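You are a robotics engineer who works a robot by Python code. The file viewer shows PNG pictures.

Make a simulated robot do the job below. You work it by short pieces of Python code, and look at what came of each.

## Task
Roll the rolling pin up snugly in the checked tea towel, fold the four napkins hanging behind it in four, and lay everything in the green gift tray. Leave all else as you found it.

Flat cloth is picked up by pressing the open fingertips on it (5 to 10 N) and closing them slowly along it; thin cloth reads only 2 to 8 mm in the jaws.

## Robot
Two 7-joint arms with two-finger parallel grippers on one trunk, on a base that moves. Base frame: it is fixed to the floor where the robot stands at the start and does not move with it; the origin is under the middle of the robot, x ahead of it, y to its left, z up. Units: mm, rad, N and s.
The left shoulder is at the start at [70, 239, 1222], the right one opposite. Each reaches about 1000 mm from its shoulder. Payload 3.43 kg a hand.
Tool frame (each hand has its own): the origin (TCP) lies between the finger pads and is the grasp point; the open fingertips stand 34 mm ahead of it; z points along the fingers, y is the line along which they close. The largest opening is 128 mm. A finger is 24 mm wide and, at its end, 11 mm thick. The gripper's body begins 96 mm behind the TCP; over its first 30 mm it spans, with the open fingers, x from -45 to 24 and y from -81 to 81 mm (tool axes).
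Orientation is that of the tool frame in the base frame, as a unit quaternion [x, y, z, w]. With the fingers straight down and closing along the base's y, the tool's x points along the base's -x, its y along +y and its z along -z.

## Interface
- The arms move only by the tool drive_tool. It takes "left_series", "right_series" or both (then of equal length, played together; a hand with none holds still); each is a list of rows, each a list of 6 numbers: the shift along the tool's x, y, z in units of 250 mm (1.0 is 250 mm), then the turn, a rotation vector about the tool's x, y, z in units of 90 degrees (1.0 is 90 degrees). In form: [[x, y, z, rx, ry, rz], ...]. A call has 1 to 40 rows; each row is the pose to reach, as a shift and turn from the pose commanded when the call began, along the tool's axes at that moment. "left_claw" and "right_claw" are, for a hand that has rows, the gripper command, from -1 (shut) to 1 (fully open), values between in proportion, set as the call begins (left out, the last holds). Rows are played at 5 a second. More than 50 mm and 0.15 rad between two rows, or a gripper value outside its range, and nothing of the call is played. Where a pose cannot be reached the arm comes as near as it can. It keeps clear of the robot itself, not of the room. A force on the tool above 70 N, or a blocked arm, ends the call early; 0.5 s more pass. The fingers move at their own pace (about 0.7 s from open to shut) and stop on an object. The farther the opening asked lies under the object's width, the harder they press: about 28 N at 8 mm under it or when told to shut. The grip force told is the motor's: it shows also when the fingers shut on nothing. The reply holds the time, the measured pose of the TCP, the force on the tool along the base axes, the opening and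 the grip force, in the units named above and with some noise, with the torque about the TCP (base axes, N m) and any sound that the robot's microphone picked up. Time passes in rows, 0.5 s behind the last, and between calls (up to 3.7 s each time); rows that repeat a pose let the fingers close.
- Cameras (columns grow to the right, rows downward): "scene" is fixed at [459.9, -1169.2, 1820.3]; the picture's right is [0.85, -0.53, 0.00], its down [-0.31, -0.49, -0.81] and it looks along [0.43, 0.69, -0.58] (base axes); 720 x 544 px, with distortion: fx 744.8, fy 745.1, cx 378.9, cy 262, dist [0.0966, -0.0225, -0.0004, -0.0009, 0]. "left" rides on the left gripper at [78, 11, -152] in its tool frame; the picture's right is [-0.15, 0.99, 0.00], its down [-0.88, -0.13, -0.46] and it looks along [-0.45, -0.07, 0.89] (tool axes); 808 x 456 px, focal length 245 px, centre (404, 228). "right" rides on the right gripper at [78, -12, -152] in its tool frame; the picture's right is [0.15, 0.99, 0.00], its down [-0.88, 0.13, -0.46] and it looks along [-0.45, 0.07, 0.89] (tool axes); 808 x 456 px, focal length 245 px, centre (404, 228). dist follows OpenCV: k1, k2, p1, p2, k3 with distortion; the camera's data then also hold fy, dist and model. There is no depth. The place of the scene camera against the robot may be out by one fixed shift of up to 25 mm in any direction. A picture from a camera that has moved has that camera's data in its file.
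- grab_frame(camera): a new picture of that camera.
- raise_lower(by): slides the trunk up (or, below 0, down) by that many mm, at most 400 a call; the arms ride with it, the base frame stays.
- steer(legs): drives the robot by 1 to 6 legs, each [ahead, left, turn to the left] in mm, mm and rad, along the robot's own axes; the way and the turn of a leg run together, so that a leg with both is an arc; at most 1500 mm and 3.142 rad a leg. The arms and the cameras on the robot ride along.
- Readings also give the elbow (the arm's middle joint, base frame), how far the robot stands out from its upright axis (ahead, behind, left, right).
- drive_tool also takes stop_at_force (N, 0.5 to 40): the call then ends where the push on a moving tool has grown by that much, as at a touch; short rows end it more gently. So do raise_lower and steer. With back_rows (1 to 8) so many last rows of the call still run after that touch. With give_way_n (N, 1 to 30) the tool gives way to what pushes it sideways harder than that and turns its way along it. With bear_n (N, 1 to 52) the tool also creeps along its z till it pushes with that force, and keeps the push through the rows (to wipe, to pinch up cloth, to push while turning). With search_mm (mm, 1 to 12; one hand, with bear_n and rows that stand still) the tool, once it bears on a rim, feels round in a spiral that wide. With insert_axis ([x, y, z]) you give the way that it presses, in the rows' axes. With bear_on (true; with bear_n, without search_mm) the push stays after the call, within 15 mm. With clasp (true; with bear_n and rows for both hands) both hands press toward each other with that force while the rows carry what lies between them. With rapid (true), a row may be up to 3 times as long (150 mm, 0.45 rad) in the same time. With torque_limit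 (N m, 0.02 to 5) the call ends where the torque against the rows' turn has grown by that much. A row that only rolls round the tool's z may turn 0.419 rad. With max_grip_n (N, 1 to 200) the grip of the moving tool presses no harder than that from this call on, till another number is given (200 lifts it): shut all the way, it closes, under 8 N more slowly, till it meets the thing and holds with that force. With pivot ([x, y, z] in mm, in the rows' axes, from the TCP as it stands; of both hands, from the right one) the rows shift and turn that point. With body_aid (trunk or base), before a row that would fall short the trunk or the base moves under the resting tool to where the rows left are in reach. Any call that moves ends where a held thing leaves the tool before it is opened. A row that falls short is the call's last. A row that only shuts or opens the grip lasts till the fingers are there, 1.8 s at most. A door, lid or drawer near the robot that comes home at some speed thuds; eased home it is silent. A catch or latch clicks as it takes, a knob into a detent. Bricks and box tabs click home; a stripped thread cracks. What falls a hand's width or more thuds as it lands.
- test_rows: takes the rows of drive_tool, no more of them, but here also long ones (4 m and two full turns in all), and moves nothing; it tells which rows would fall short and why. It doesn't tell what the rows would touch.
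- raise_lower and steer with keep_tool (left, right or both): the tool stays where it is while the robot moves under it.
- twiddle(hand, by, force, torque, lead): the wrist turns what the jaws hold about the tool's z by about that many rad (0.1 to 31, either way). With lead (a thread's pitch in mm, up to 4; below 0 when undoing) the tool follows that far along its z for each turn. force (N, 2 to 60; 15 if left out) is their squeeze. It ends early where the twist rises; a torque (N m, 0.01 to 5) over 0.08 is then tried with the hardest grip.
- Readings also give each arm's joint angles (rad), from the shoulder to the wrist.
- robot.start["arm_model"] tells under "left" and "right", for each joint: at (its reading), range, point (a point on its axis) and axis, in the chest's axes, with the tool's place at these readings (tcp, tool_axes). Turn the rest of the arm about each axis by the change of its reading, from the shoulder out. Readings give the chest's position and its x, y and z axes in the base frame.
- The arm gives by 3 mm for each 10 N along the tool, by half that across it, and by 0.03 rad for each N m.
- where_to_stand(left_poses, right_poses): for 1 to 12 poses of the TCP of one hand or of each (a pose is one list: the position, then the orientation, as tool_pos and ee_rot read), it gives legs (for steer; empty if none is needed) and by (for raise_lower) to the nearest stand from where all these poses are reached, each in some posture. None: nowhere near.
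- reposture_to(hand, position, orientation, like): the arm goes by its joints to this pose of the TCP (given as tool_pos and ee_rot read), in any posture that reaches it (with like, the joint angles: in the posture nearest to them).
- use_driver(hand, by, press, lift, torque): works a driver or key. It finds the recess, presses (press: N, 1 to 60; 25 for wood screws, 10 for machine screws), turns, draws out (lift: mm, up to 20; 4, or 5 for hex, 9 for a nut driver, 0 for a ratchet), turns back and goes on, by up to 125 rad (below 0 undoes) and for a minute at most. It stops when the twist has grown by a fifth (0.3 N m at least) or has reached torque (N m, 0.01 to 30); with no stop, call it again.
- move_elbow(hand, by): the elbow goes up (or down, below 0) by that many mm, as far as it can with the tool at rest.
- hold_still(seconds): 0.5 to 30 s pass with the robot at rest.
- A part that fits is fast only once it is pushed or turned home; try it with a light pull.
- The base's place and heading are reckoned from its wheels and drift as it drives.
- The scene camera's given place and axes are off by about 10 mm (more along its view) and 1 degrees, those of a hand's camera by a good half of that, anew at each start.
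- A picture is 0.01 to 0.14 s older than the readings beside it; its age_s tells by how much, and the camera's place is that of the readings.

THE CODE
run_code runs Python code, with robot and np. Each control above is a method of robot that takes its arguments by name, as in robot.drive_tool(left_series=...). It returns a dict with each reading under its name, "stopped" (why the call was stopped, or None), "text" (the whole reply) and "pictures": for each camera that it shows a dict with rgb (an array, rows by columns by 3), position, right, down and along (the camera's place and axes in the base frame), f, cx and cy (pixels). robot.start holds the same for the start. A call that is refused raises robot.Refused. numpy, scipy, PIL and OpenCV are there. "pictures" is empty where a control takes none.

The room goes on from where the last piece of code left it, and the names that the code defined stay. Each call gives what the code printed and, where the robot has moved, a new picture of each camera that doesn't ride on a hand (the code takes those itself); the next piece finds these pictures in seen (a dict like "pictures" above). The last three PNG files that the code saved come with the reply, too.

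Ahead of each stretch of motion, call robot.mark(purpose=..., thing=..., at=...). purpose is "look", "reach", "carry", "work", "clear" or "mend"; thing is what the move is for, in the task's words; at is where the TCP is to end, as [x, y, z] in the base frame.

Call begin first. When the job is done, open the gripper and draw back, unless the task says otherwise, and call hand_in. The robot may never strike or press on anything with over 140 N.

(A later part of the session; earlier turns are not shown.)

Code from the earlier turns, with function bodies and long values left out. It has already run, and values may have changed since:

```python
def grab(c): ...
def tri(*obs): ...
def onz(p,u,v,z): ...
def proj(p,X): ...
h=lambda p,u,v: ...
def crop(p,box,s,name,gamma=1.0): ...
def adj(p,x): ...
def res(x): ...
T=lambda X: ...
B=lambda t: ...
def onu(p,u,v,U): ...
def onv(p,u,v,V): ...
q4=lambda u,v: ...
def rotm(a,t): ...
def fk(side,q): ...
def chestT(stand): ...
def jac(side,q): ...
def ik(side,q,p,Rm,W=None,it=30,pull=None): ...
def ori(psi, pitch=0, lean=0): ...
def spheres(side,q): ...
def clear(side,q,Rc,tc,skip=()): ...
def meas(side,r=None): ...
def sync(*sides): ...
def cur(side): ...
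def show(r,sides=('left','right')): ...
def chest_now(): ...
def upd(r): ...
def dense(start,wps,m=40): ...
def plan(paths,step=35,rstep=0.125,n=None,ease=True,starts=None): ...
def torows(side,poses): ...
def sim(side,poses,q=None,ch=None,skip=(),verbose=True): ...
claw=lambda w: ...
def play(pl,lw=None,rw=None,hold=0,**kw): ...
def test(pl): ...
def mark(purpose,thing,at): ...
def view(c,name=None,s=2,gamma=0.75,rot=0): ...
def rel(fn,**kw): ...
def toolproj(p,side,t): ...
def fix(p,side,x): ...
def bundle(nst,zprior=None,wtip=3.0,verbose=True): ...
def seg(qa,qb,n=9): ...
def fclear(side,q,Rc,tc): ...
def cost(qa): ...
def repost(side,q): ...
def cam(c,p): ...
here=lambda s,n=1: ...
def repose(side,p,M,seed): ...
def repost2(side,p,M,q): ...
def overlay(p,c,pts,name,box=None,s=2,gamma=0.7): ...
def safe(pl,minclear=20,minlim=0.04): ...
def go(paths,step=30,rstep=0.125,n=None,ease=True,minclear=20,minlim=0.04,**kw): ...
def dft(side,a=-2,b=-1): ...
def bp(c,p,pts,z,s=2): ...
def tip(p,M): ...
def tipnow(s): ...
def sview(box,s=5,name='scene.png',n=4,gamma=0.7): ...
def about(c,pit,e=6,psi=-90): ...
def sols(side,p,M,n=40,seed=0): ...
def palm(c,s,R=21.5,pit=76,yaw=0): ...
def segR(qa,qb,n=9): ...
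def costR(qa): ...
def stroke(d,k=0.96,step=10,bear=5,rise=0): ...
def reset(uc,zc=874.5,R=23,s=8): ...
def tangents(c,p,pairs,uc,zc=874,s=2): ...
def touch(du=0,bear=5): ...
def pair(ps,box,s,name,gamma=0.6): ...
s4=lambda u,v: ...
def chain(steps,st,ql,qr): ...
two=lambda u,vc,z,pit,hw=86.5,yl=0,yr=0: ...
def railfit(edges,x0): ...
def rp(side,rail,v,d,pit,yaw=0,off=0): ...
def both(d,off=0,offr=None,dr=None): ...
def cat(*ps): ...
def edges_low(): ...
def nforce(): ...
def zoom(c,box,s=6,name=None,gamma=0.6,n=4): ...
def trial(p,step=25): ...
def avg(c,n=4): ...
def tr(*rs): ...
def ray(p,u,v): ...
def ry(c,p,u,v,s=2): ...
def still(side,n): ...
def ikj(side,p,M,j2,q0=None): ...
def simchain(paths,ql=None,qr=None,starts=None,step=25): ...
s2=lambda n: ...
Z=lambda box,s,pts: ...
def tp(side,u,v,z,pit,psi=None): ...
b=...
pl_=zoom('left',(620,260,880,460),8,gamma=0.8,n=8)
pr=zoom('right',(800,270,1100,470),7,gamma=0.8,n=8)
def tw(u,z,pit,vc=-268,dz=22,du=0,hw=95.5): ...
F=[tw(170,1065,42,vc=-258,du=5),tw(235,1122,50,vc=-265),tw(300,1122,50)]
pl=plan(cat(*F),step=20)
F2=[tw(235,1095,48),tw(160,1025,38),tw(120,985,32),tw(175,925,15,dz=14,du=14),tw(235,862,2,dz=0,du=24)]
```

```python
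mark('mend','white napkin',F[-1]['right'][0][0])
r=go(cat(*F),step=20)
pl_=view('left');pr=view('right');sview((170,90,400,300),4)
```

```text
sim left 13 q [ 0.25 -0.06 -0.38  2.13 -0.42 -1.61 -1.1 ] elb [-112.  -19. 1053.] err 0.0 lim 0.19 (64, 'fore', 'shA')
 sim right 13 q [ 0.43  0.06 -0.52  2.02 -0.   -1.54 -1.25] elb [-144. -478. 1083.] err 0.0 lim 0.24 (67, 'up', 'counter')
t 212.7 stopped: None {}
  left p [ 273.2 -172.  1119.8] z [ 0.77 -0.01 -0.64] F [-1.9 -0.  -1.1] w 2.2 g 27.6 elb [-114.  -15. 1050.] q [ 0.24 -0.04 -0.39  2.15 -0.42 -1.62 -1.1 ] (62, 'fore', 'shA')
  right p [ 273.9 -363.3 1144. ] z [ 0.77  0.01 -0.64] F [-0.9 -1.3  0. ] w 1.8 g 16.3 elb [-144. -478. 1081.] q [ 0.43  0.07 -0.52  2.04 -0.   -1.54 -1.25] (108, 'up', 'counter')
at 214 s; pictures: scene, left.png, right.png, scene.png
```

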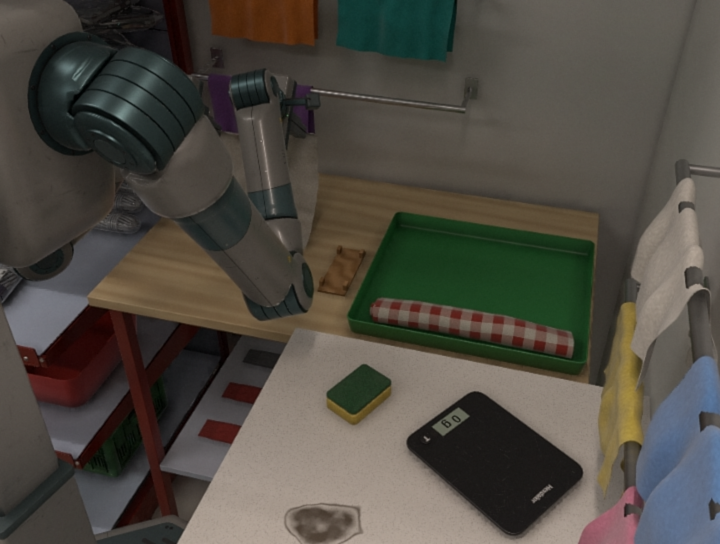

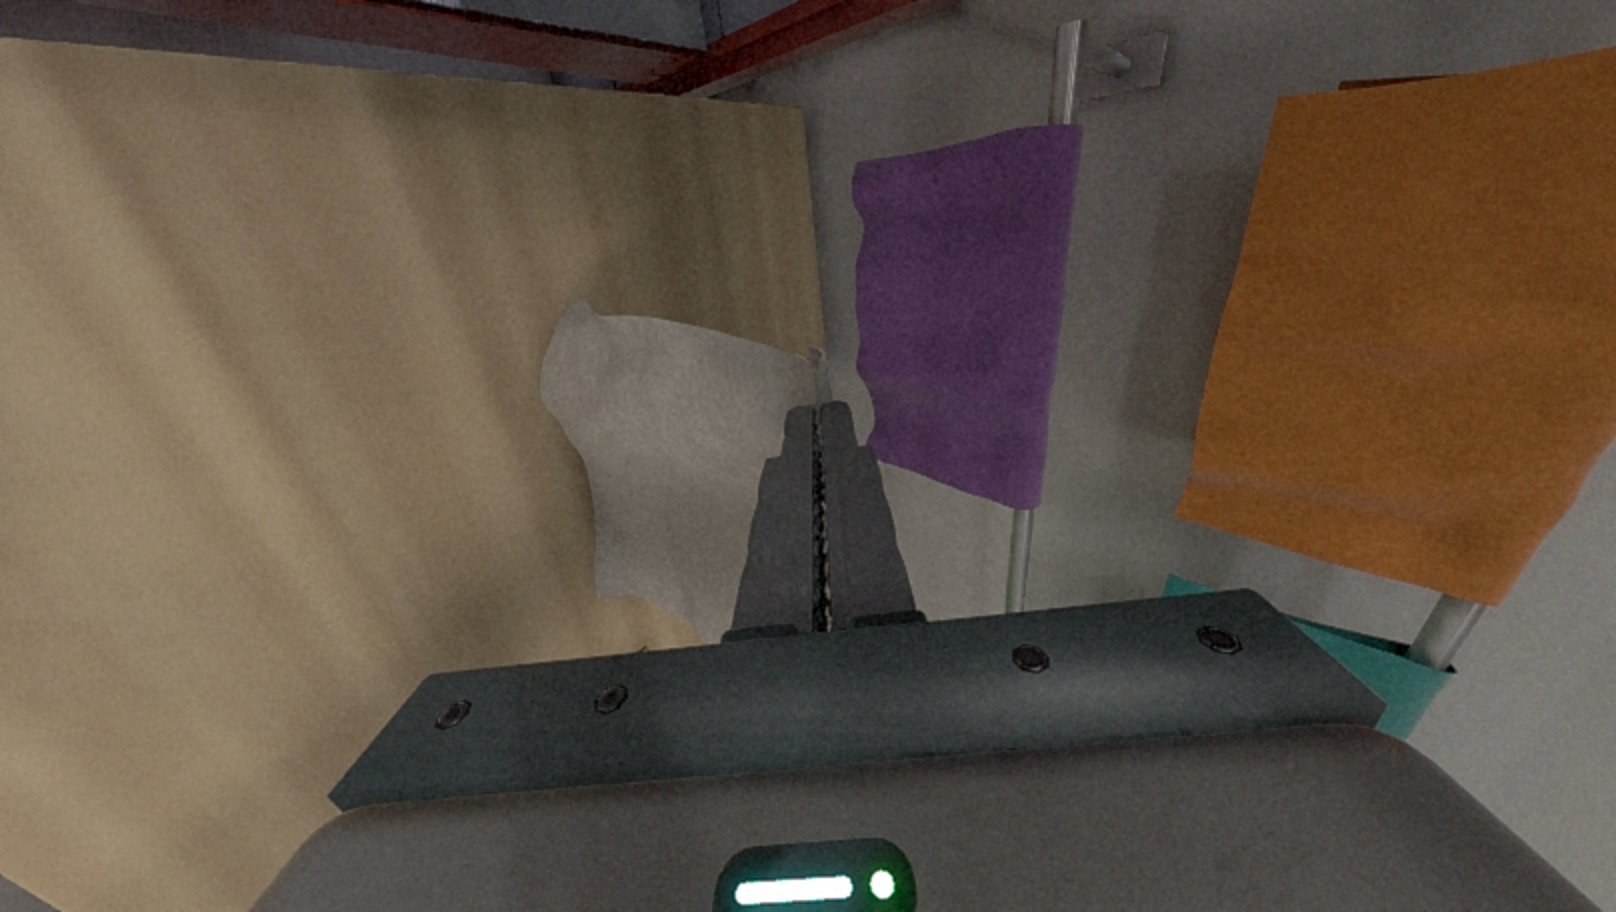

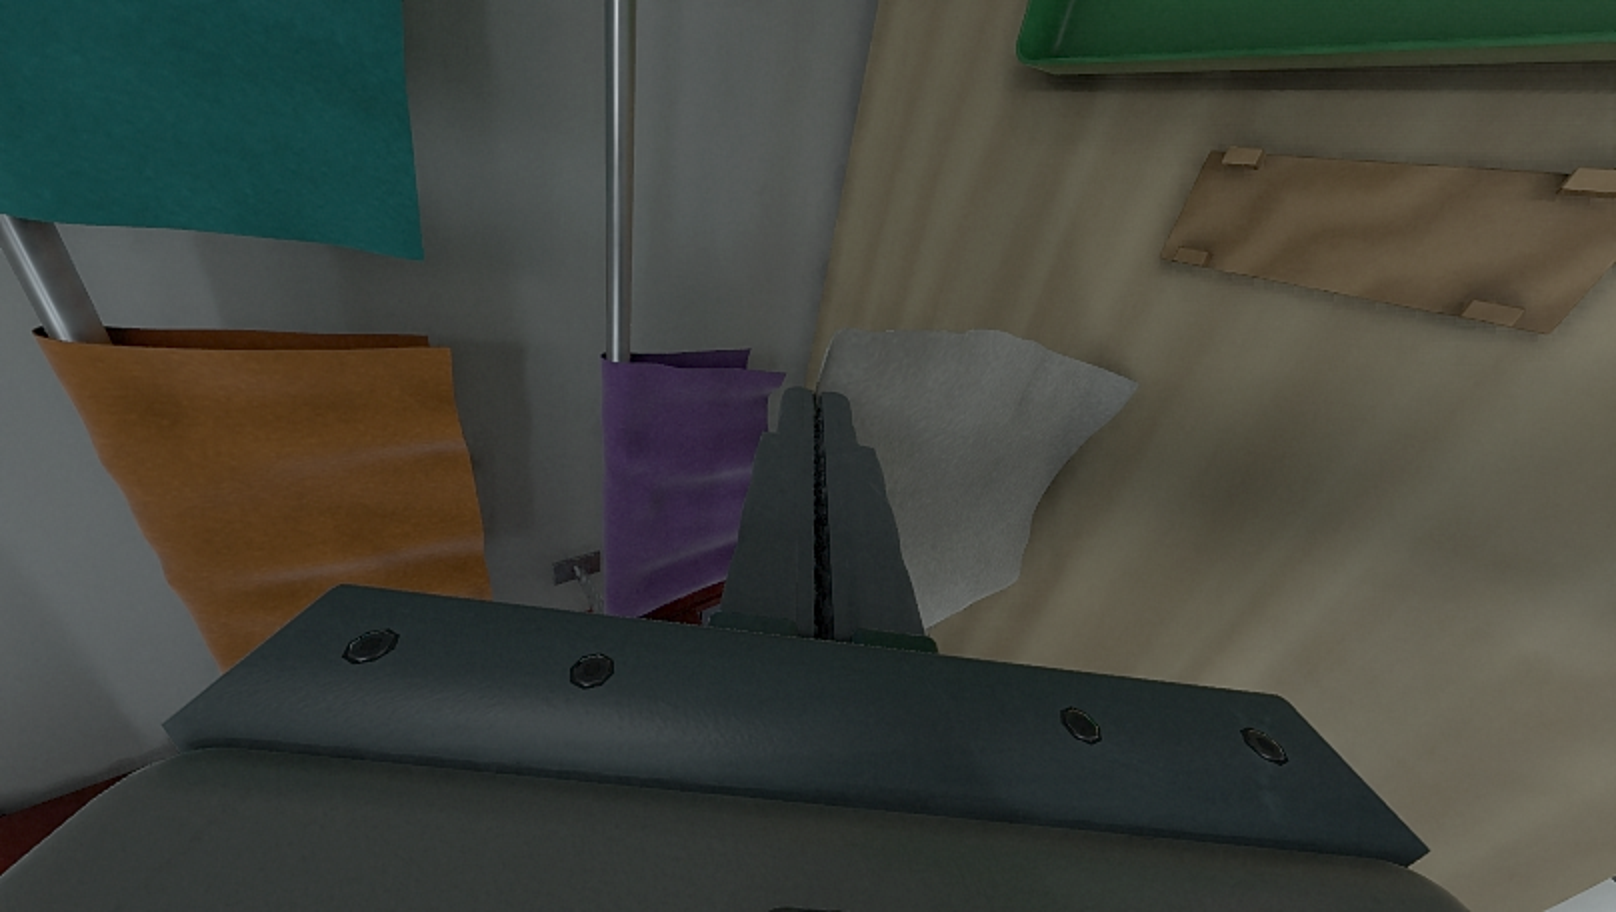

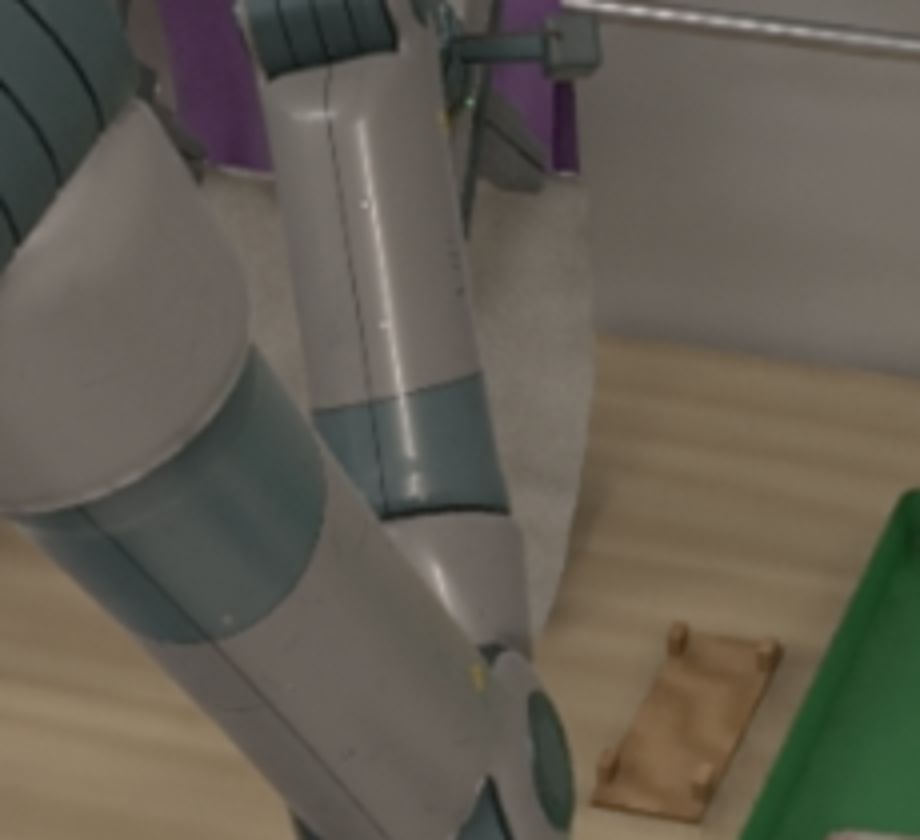

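```python
print('BR',tr(ry('right',pr,1137,384),ry('left',pl_,597,596)))
print('BL',tr(ry('right',pr,1018,580),ry('left',pl_,578,299)))
for z in (851,865): print(bp('left',pl_,[(578,299),(541,385),(590,480),(597,596)],z).round(0).tolist(),bp('right',pr,[(1137,384),(1045,490),(1018,580)],z).round(0).tolist())
pl_=zoom('left',(500,270,760,660),5,gamma=0.8,n=8)
```

```text
BR (array([ 269.2, -366.1,  849.6]), [1.5, 1.5])
BL (array([ 319.9, -138.9,  813.5]), [26.3, 26.3])
[[331.0, -130.0, 851.0], [286.0, -181.0, 851.0], [295.0, -264.0, 851.0], [267.0, -365.0, 851.0]] [[270.0, -366.0, 851.0], [295.0, -264.0, 851.0], [283.0, -176.0, 851.0]]
[[324.0, -129.0, 865.0], [281.0, -177.0, 865.0], [290.0, -257.0, 865.0], [263.0, -354.0, 865.0]] [[267.0, -369.0, 865.0], [291.0, -270.0, 865.0], [279.0, -185.0, 865.0]]
at 214 s; pictures: left_z.png
```

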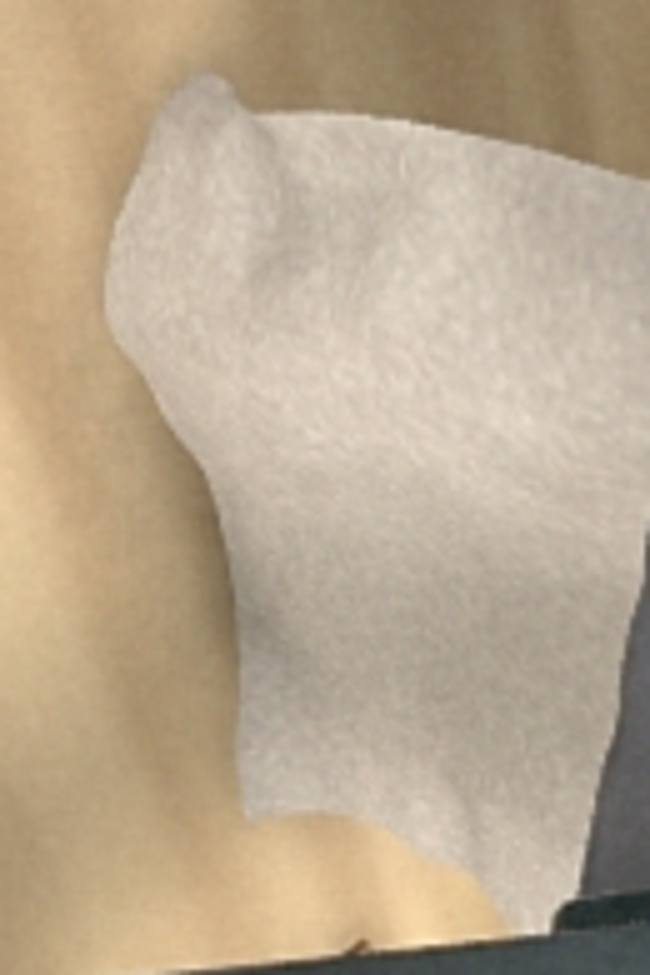

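```python
F2=[tw(312,1146,50,dz=37),tw(262,1126,49,dz=37),tw(200,1098,46,dz=37,du=-3),tw(138,1048,41,dz=36,du=-6),tw(105,1003,34,dz=36,du=-6)]
r=go(cat(*F2),step=17)
pl_=view('left');pr=view('right')
```

```text
sim left 18 q [-0.14 -0.06 -0.52  2.25 -0.5  -1.66 -1.  ] elb [-275.   12. 1032.] err 0.0 lim 0.22 (54, 'up', 'shA')
 sim right 18 q [ 0.08  0.18 -0.57  2.31 -0.02 -1.72 -1.21] elb [-295. -493. 1038.] err 0.0 lim 0.18 (65, 'up', 'counter')
t 217.9 stopped: None {}
  left p [  90.7 -171.4  992.3] z [ 0.56 -0.01 -0.83] F [-0.8 -0.4 -0.1] w 2.2 g 27.9 elb [-280.   15. 1033.] q [-0.16 -0.06 -0.52  2.26 -0.49 -1.64 -1.01] (109, 'cam', 'shA')
  right p [  86.4 -363.  1031.7] z [ 0.56  0.   -0.83] F [ 0.1 -0.8  0.5] w 1.8 g 17.3 elb [-297. -491. 1037.] q [ 0.07  0.18 -0.57  2.31 -0.03 -1.72 -1.22] (65, 'up', 'counter')
at 218 s; pictures: scene, left.png, right.png
```

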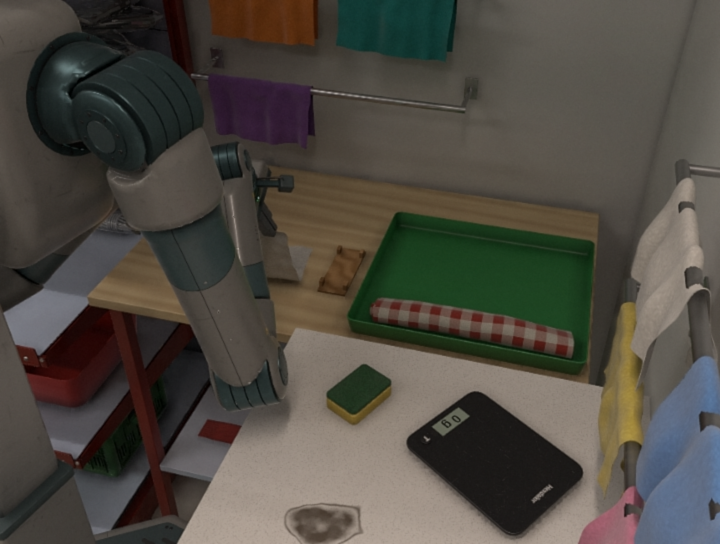

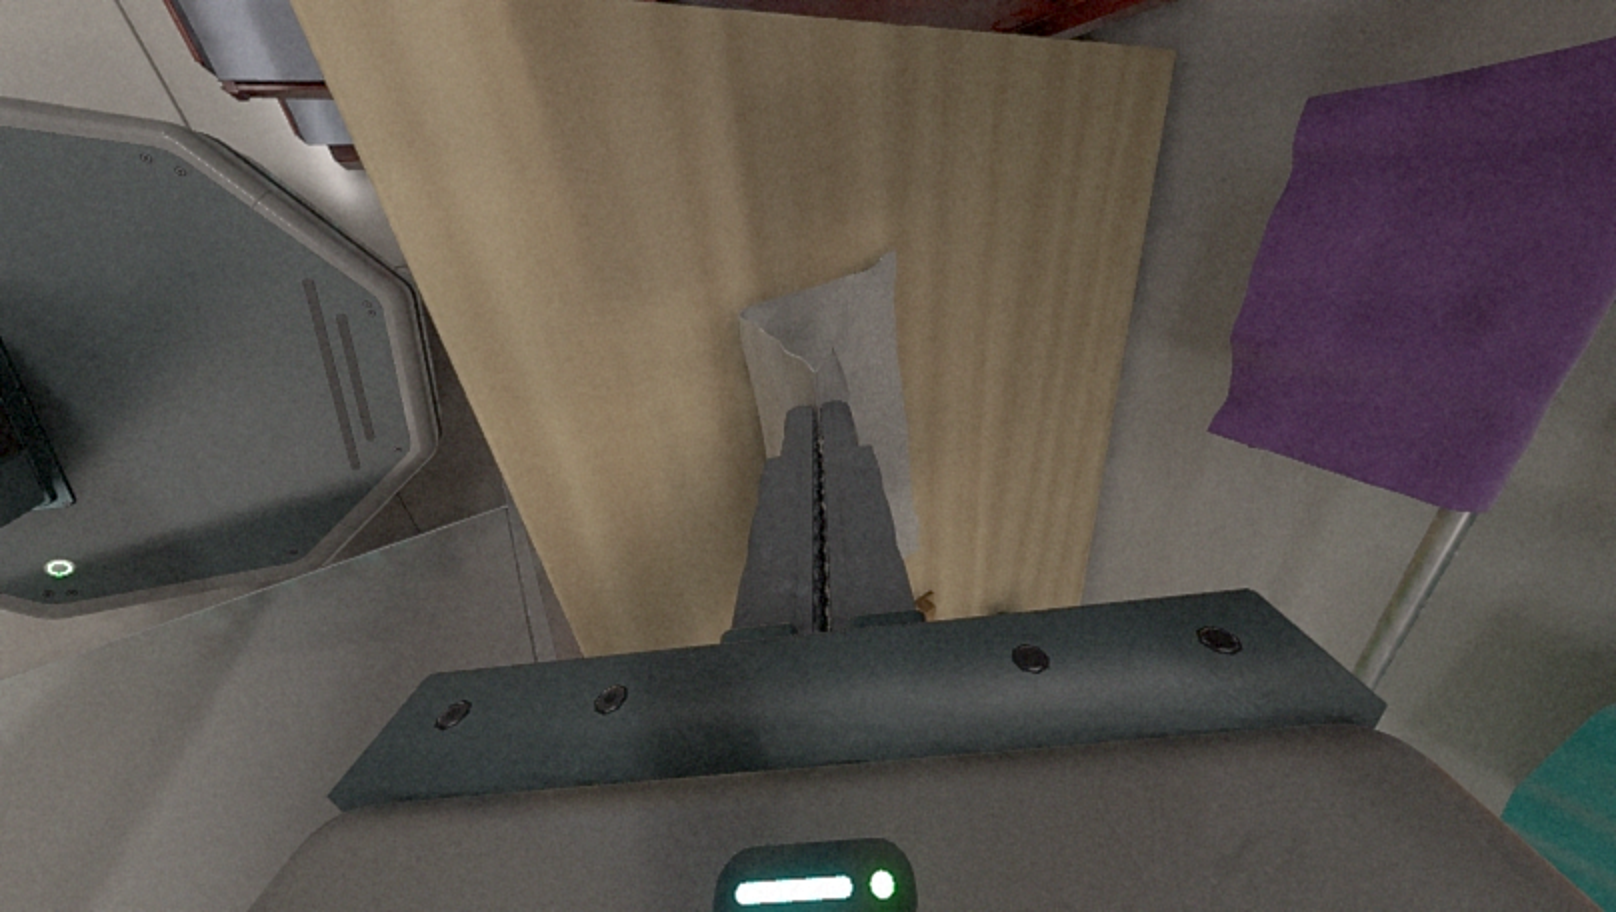

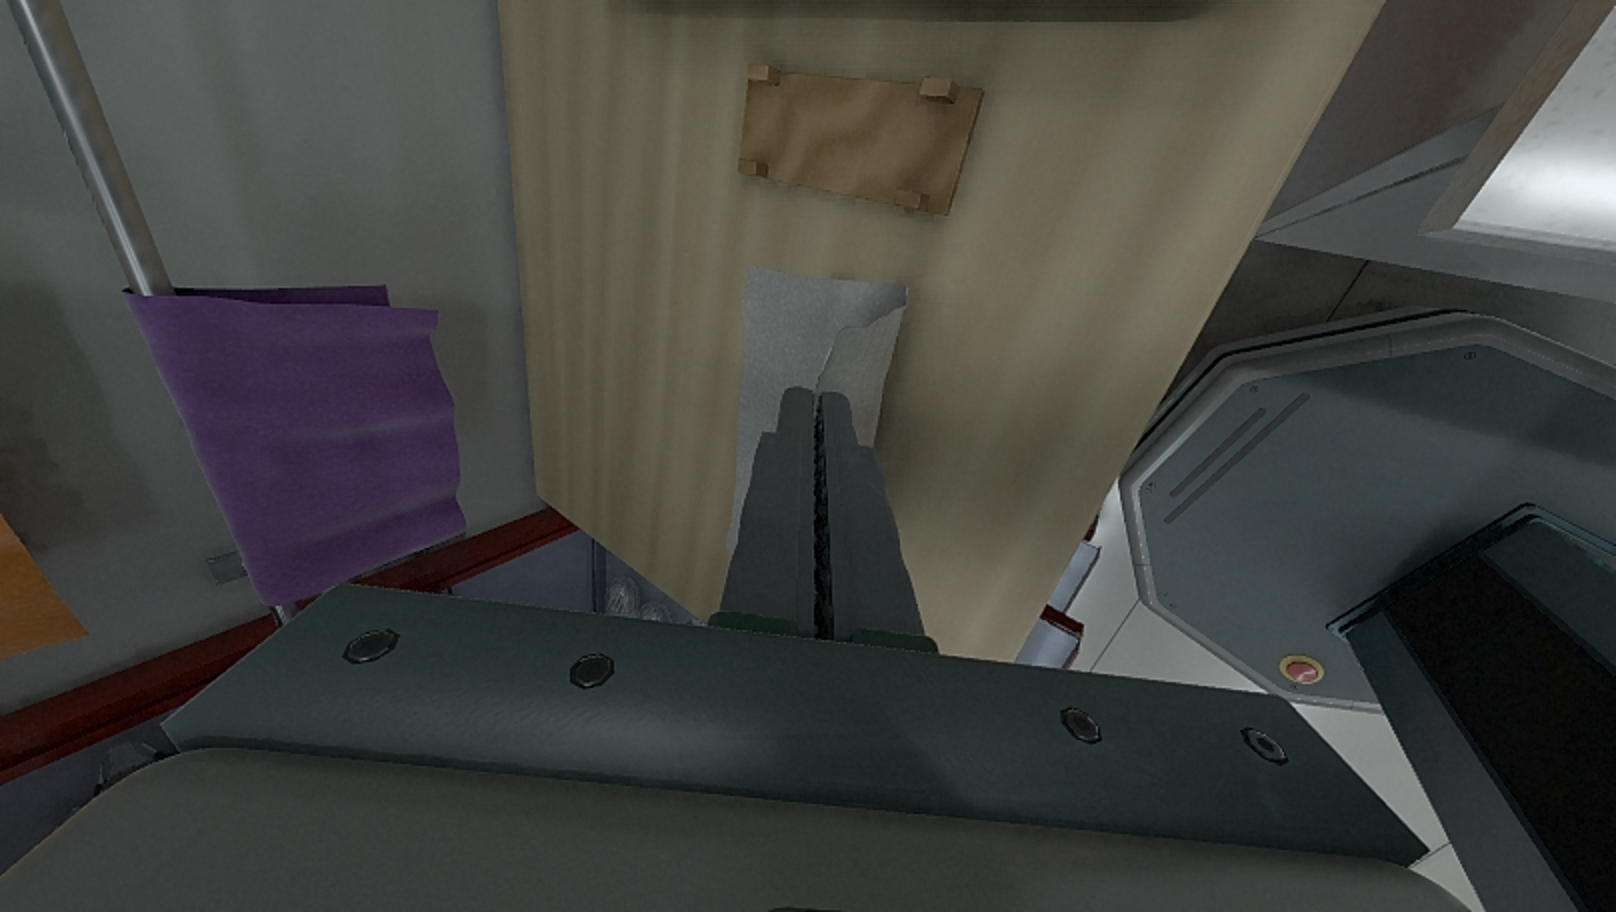

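```python
print(bp('left',pl_,[(894,251),(740,316),(870,270),(918,520)],851.5))
print(bp('right',pr,[(750,266),(908,288),(729,548)],851.5))
pl_=zoom('left',(720,230,940,430),8,gamma=0.8,n=8)
```

```text
[[ 259.  -123.   851.5]
 [ 136.4 -141.6  851.5]
 [ 236.8 -131.8  851.5]
 [ 275.7 -353.3  851.5]]
[[ 273.8 -384.9  851.5]
 [ 144.3 -400.   851.5]
 [ 256.4 -122.5  851.5]]
at 218 s; pictures: left_z.png
```

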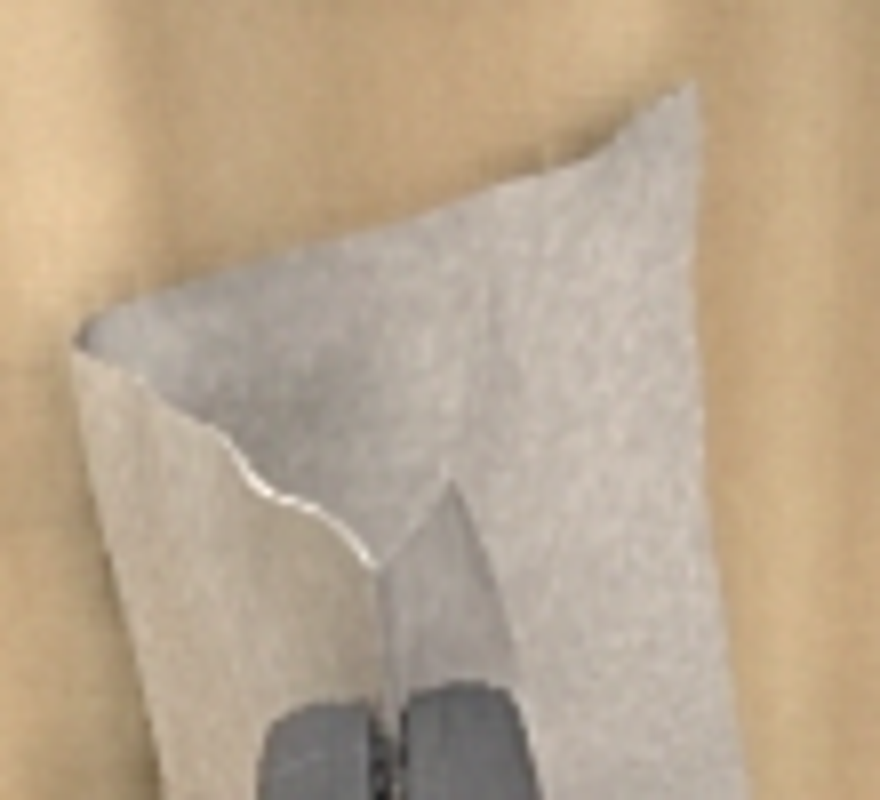

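```python
mark('work','white napkin',[267,-349,890])
b={'left':[tp('left',165,-168,925,22,93),tp('left',222,-163,880,9,93.5),tp('left',224,-162,858,3,93.5)],
   'right':[tp('right',182,-357,950,22,-87.5),tp('right',257,-350,888,9,-86.5),tp('right',266,-349,858,3,-86.5)]}
r=go(b,step=14)
pl_=view('left');pr=view('right')
```

```text
sim left 18 q [ 0.29 -0.11 -0.15  1.56 -0.08 -1.82 -1.13] elb [ -97.  -37. 1061.] err 0.0 lim 0.19 (59, 'fore', 'shA')
 sim right 18 q [ 0.59 -0.08 -0.5   1.12  0.2  -1.63 -1.37] elb [ -76. -430. 1123.] err 0.0 lim 0.24 (65, 'up', 'counter')
t 223.0 stopped: None {}
  left p [ 222.3 -161.6  890. ] z [ 0.06 -0.01 -1.  ] F [-0.8 -0.7  0.2] w 2.0 g 28.1 elb [-100.  -31. 1057.] q [ 0.28 -0.09 -0.16  1.59 -0.07 -1.82 -1.12] (55, 'fore', 'shA')
  right p [ 264.7 -348.3  892.4] z [ 0.05 -0.   -1.  ] F [-0.1  0.4  1.2] w 1.8 g 16.4 elb [ -79. -432. 1118.] q [ 0.58 -0.08 -0.51  1.16  0.2  -1.65 -1.36] (121, 'body', 'table')
at 223 s; pictures: scene, left.png, right.png
```

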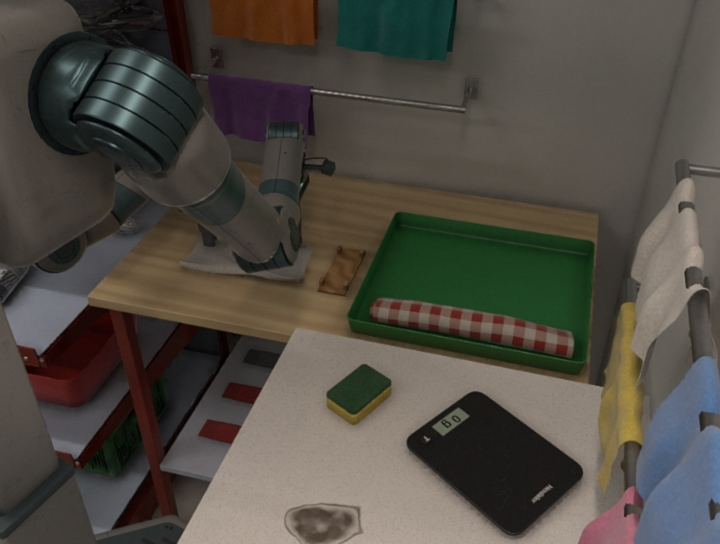

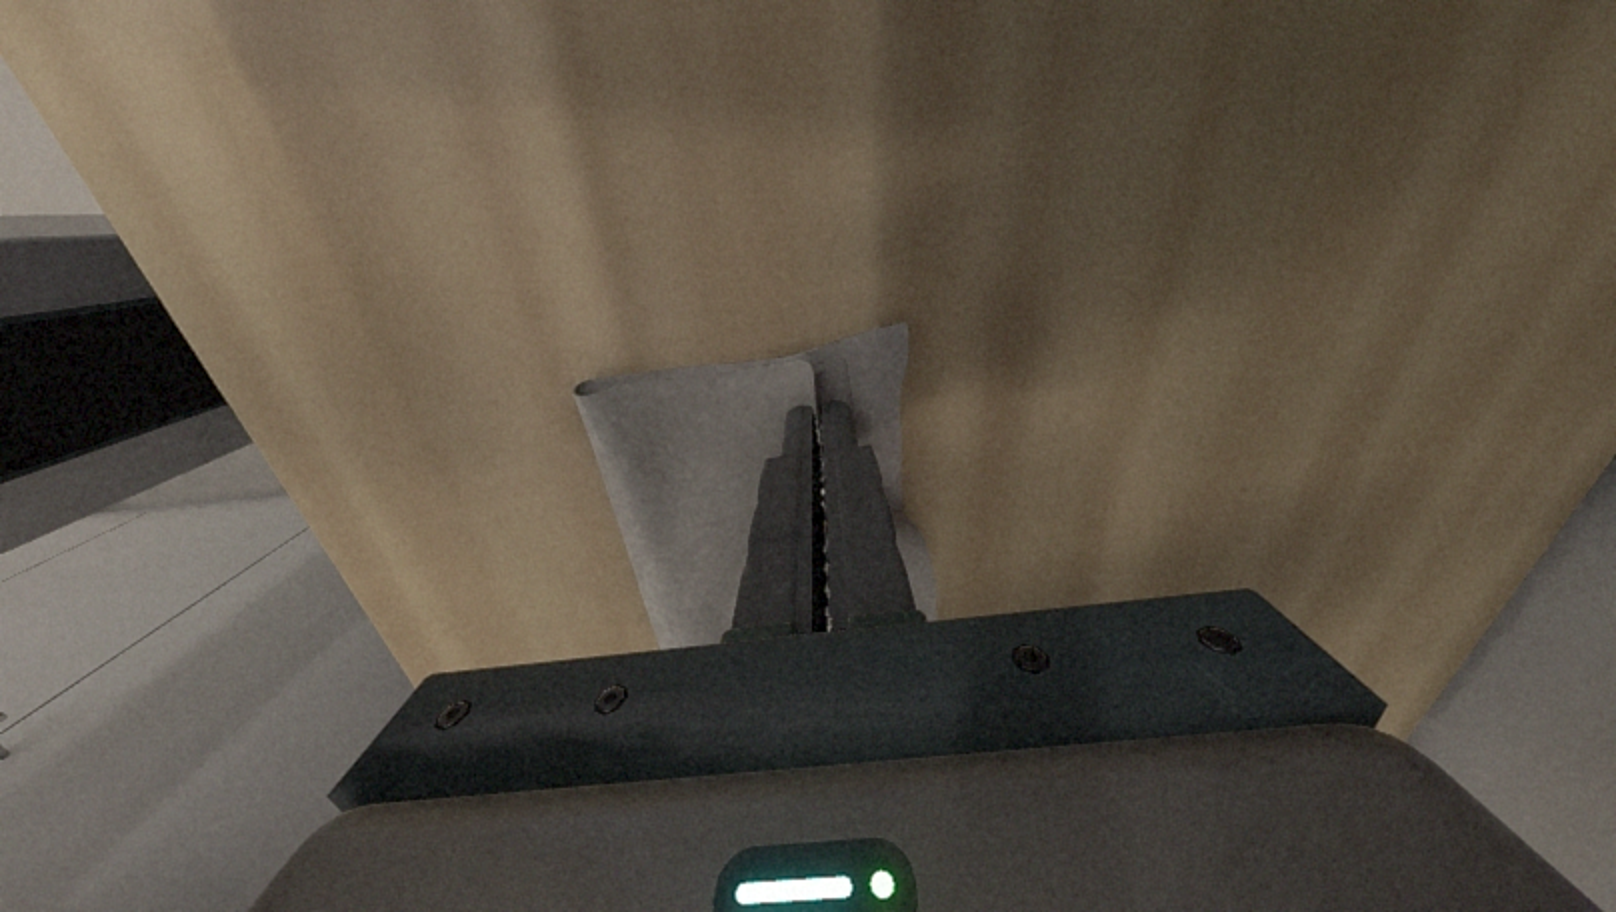

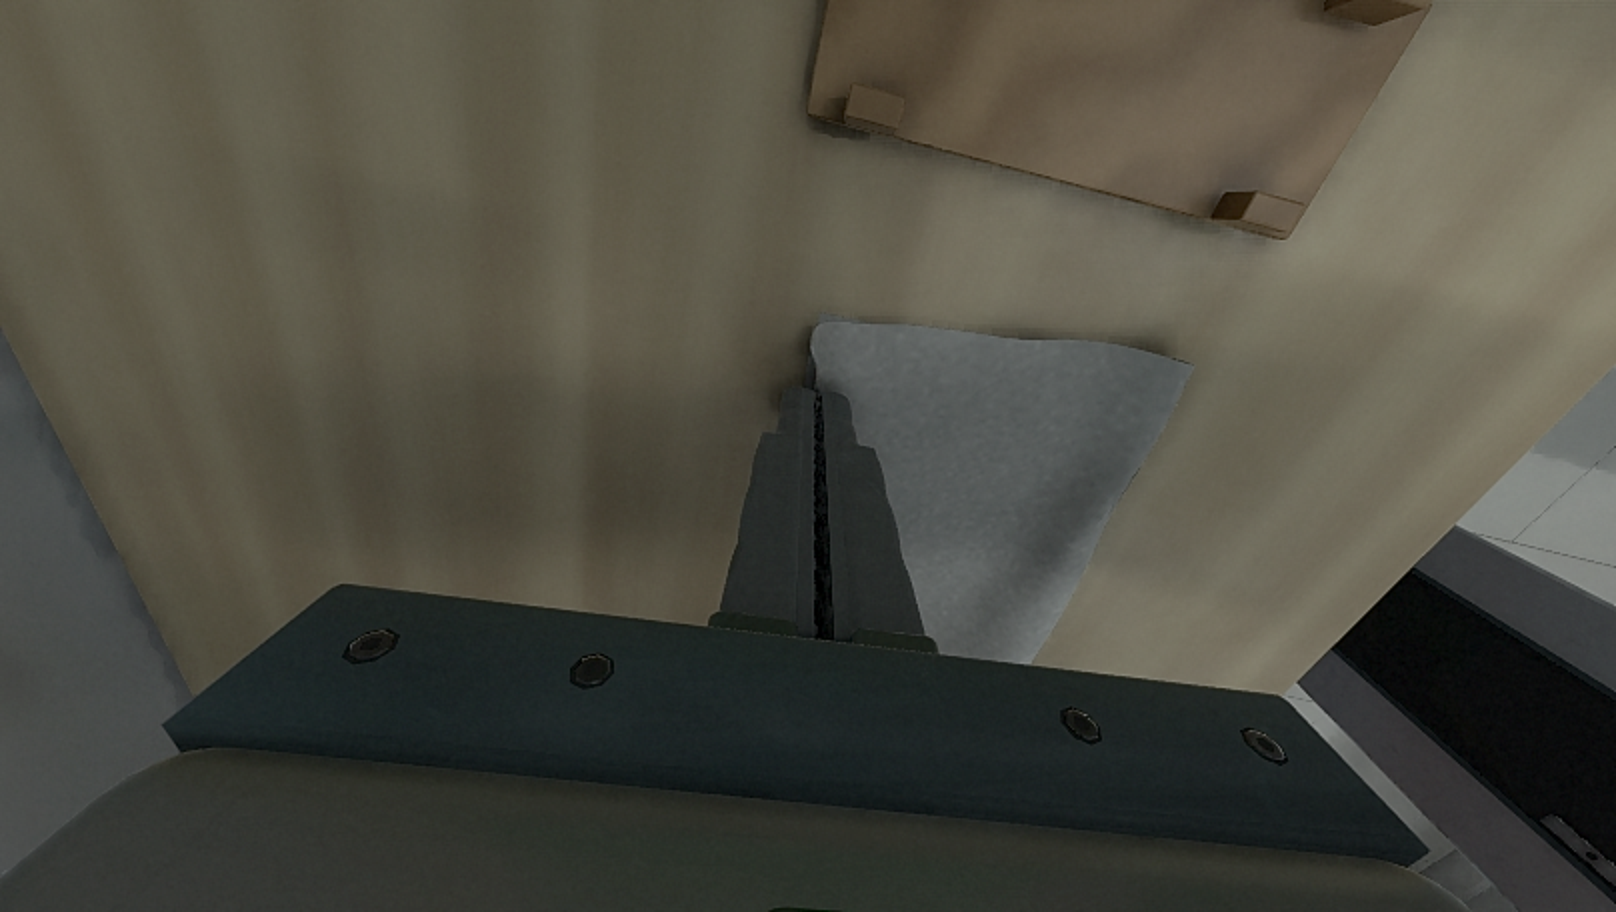

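```python
b={'left':[tp('left',232,-161,857,2,93.5)],'right':[tp('right',265,-349,856,2,-86.5)]}
r=go(b,step=5)
mark('clear','white napkin',[200,-385,930])
r=play(s2(3),lw=30,rw=22,max_grip_n=200)
b={'left':[tp('left',230,-160,885,5,93.5),tp('left',222,-150,912,16,93),tp('left',215,-140,925,25,92)],
   'right':[tp('right',263,-350,884,2,-84),tp('right',232,-370,902,1,-42),tp('right',200,-382,895,0,3.5)]}
r=go(b,step=20,lw=40,rw=60,minlim=0.02)
pl_=view('left');pr=view('right')
```

```text
sim left 2 q [ 0.31 -0.09 -0.15  1.53 -0.06 -1.82 -1.12] elb [ -84.  -34. 1064.] err 0.0 lim 0.18 (51, 'up', 'shA')
 sim right 2 q [ 0.6  -0.08 -0.51  1.11  0.21 -1.64 -1.37] elb [ -73. -431. 1123.] err 0.0 lim 0.32 (116, 'body', 'table')
t 223.8 stopped: None {}
  left p [ 230.5 -160.5  888.6] z [ 0.04  0.   -1.  ] F [-0.7 -0.5  0.3] w 2.0 g 27.8 elb [ -89.  -32. 1061.] q [ 0.3  -0.09 -0.16  1.55 -0.06 -1.82 -1.13] (51, 'fore', 'shA')
  right p [ 264.7 -348.3  890.5] z [ 0.03  0.   -1.  ] F [-0.1  0.1  2.4] w 1.8 g 16.5 elb [ -76. -432. 1121.] q [ 0.59 -0.08 -0.51  1.13  0.21 -1.65 -1.36] (120, 'body', 'table')
t 224.8 stopped: None {}
  left p [ 230.6 -160.7  888.8] z [ 0.04  0.   -1.  ] F [-0.3 -0.7  0.3] w 30.0 g 0.1 elb [ -88.  -33. 1062.] q [ 0.3  -0.09 -0.16  1.55 -0.06 -1.82 -1.13] (51, 'fore', 'shA')
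  right p [ 263.7 -348.7  889.4] z [ 0.03  0.   -1.  ] F [-0.3 -0.3  1. ] w 21.8 g 0.0 elb [ -76. -432. 1120.] q [ 0.59 -0.08 -0.51  1.13  0.21 -1.65 -1.36] (119, 'body', 'table')
 sim left 15 q [ 0.09 -0.03 -0.28  1.98 -0.21 -1.69 -1.09] elb [-170.   11. 1035.] err 0.0 lim 0.14 (52, 'fore', 'shA')
 sim right 15 q [ 0.65  0.22 -0.86  1.46  0.62 -1.74 -2.62] elb [ -92. -550. 1134.] err 0.0 lim 0.22 (126, 'body', 'table')
t 228.3 stopped: None {}
  left p [ 200.3 -139.5  954.2] z [ 0.43 -0.   -0.9 ] F [-0.8 -0.6 -0.6] w 40.0 g 0.1 elb [-176.   11. 1034.] q [ 0.08 -0.03 -0.27  2.   -0.21 -1.68 -1.1 ] (60, 'fore', 'shA')
  right p [ 200.  -382.2  929.2] z [ 0.01 -0.   -1.  ] F [-0.1 -0.2  1.4] w 59.8 g 0.1 elb [ -92. -555. 1134.] q [ 0.65  0.23 -0.88  1.48  0.62 -1.74 -2.61] (157, 'body', 'tray')
at 228 s; pictures: scene, left.png, right.png
```

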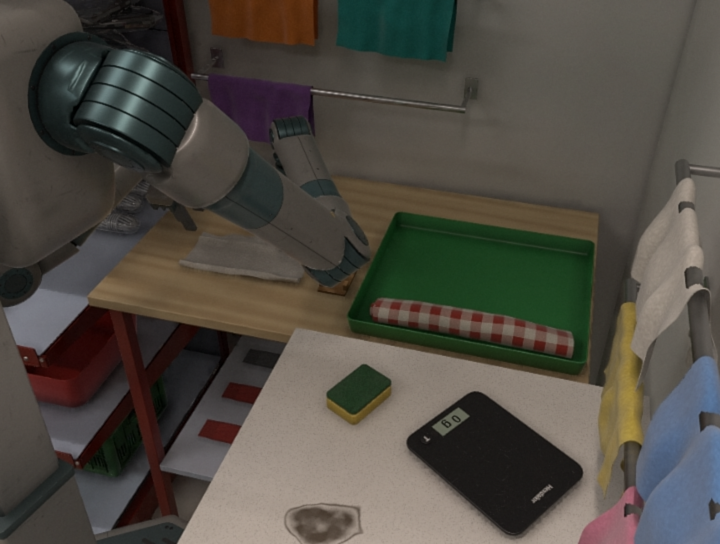

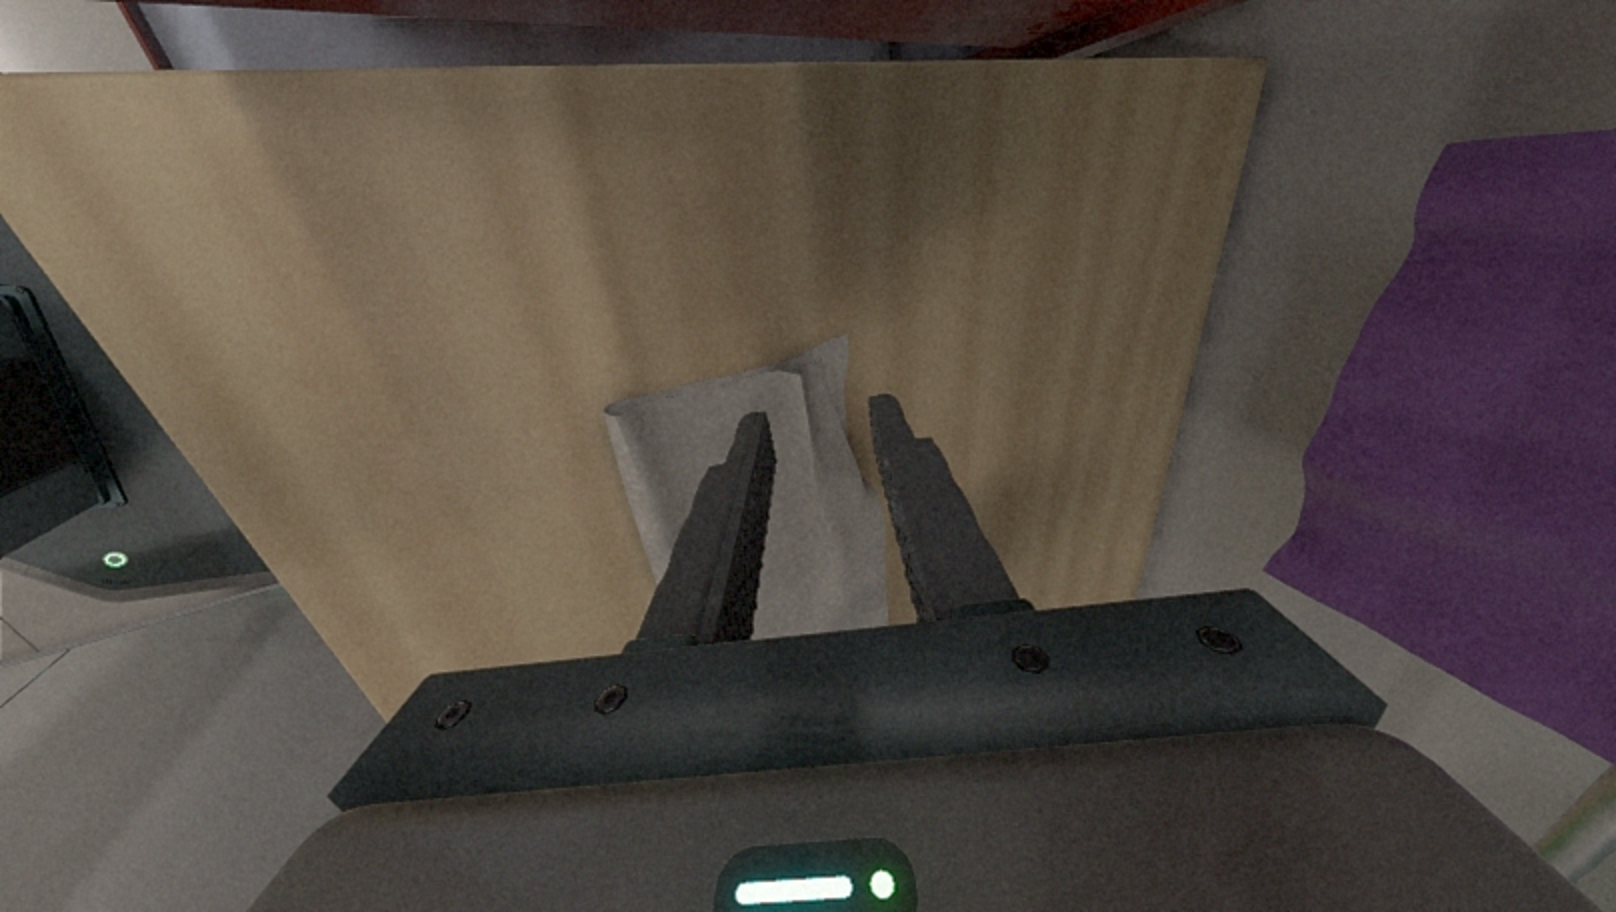

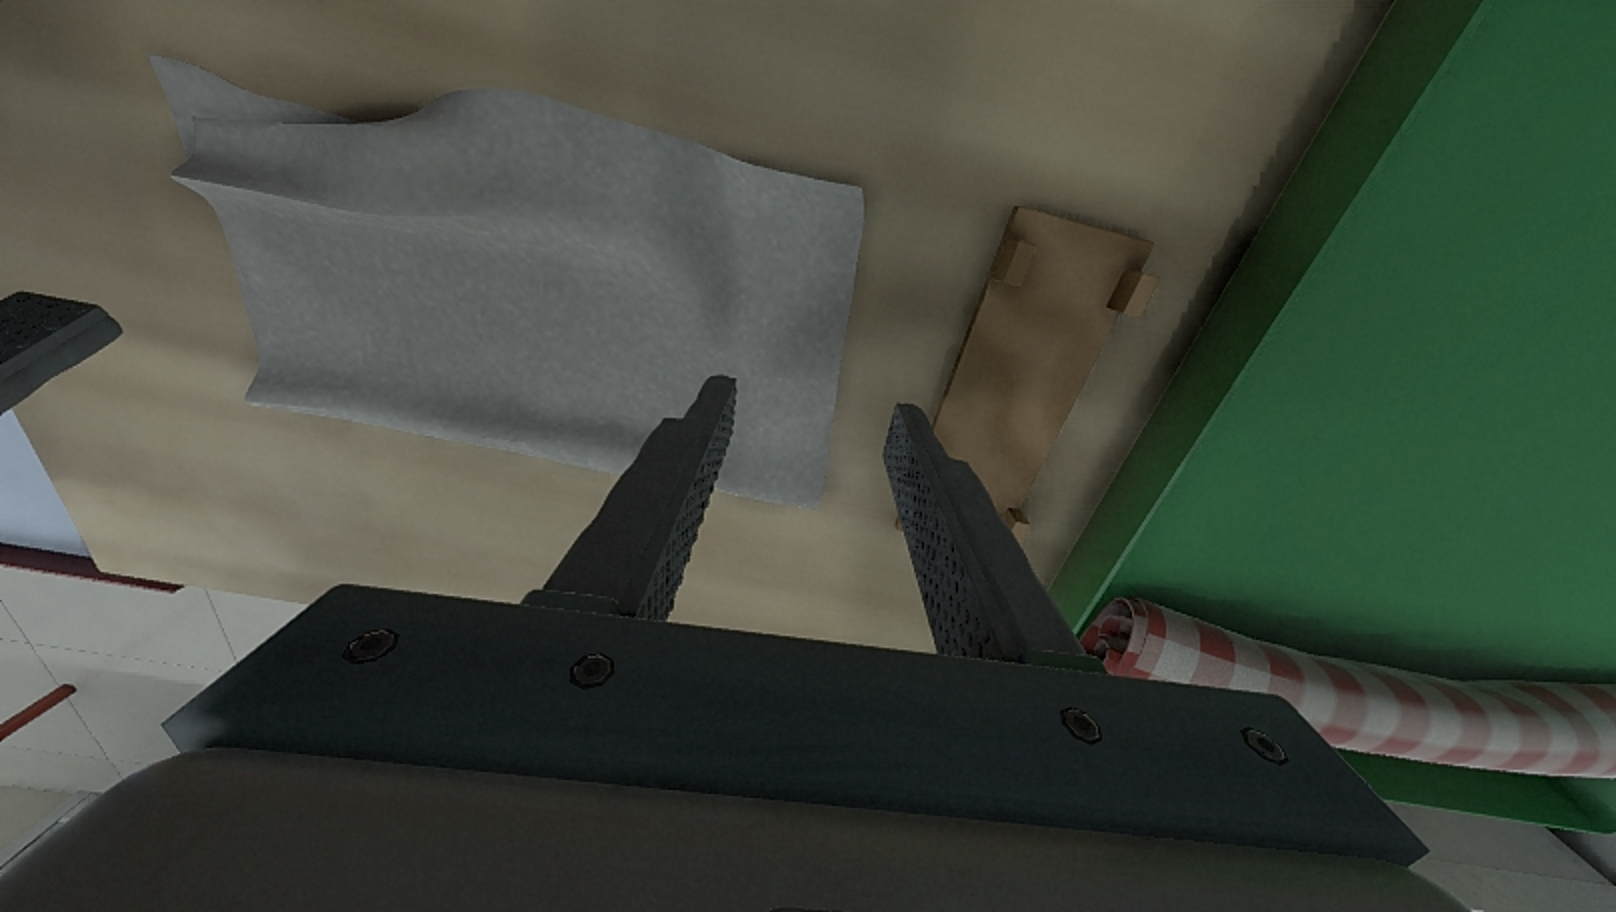

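```python
pr=zoom('right',(700,150,960,540),5,gamma=0.8,n=8)
print(bp('right',pr,[(862,187),(850,290),(838,380),(828,450),(820,507),(150,55),(195,120),(246,402),(480,90)],851.5))
print(bp('right',pr,[(820,507),(246,402)],858))
print(ori(3.5,0,2).round(3), ori(3.5,0,0).round(3))
```

```text
[[ 283.6 -383.8  851.5]
 [ 244.9 -389.1  851.5]
 [ 204.6 -394.   851.5]
 [ 168.  -398.   851.5]
 [ 134.1 -401.9  851.5]
 [ 267.9 -122.7  851.5]
 [ 250.1 -132.   851.5]
 [ 131.  -118.1  851.5]
 [ 283.2 -238.2  851.5]]
[[ 138.2 -400.8  858. ]
 [ 135.1 -125.4  858. ]]
[[ 0.998  0.061  0.   ]
 [ 0.061 -0.998  0.035]
 [ 0.002 -0.035 -0.999]] [[ 0.998  0.061  0.   ]
 [ 0.061 -0.998  0.   ]
 [ 0.     0.    -1.   ]]
at 228 s; pictures: right_z.png
```

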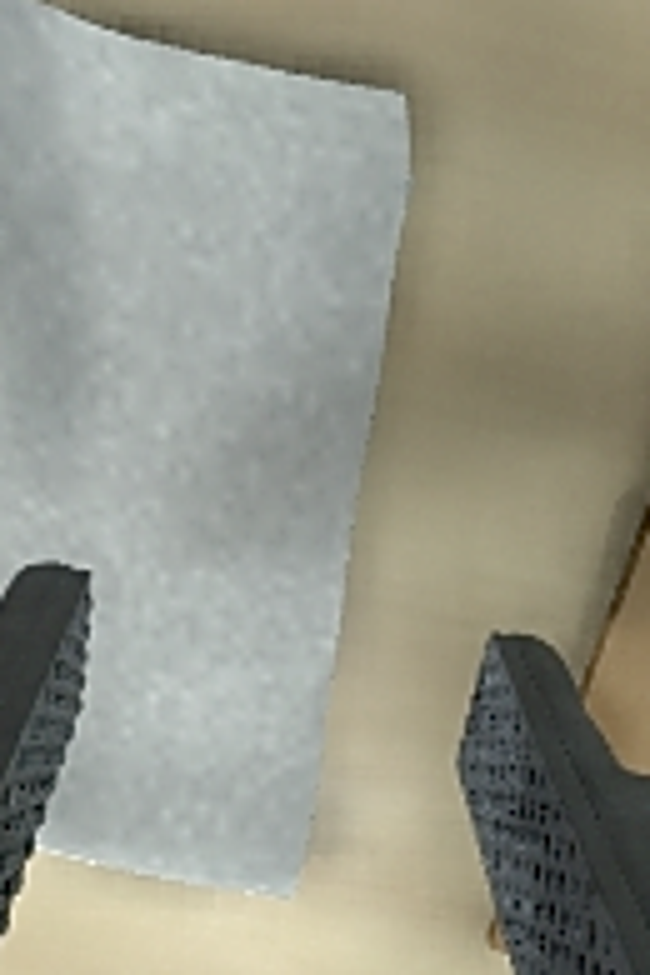

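```python
E=np.array([210,-393,0.]);PSI=6.7;nI=np.array([-np.sin(np.radians(PSI)),np.cos(np.radians(PSI)),0])
Zv=np.array([0,0,1.])
mark('reach','white napkin',E+17*nI+885*Zv)
r=go({'right':[(E+16*nI+903*Zv,ori(PSI,0,-2)),(E+17*nI+889*Zv,ori(PSI,0,-2))]},step=12,rw=44,minlim=0.02)
r=play(still('right',5),bear_n=7);dft('right')
pr=zoom('right',(640,280,1000,560),6,gamma=0.8,n=4)
```

```text
sim right 5 q [ 0.66  0.19 -0.93  1.33  0.59 -1.64 -2.68] elb [ -85. -536. 1134.] err 0.0 lim 0.28 (115, 'body', 'table')
t 229.6 stopped: None {}
  right p [ 207.9 -376.1  889. ] z [-0.   -0.03 -1.  ] F [0.2 0.1 0.7] w 43.8 g 0.0 elb [ -87. -539. 1133.] q [ 0.65  0.2  -0.93  1.35  0.59 -1.65 -2.67] (118, 'body', 'table')
t 230.8 stopped: None {}
  right p [ 208.5 -375.9  886.2] z [-0.   -0.03 -1.  ] F [-0.8 -0.5  6.7] w 43.7 g 0.0 elb [ -87. -538. 1133.] q [ 0.65  0.2  -0.93  1.34  0.59 -1.64 -2.68] (115, 'body', 'table')
right dF [-1.  -0.5  6. ] dT [0.254 0.011 0.03 ] centre of pressure u,v 4.1 45.4
at 231 s; pictures: scene, right_z.png
```

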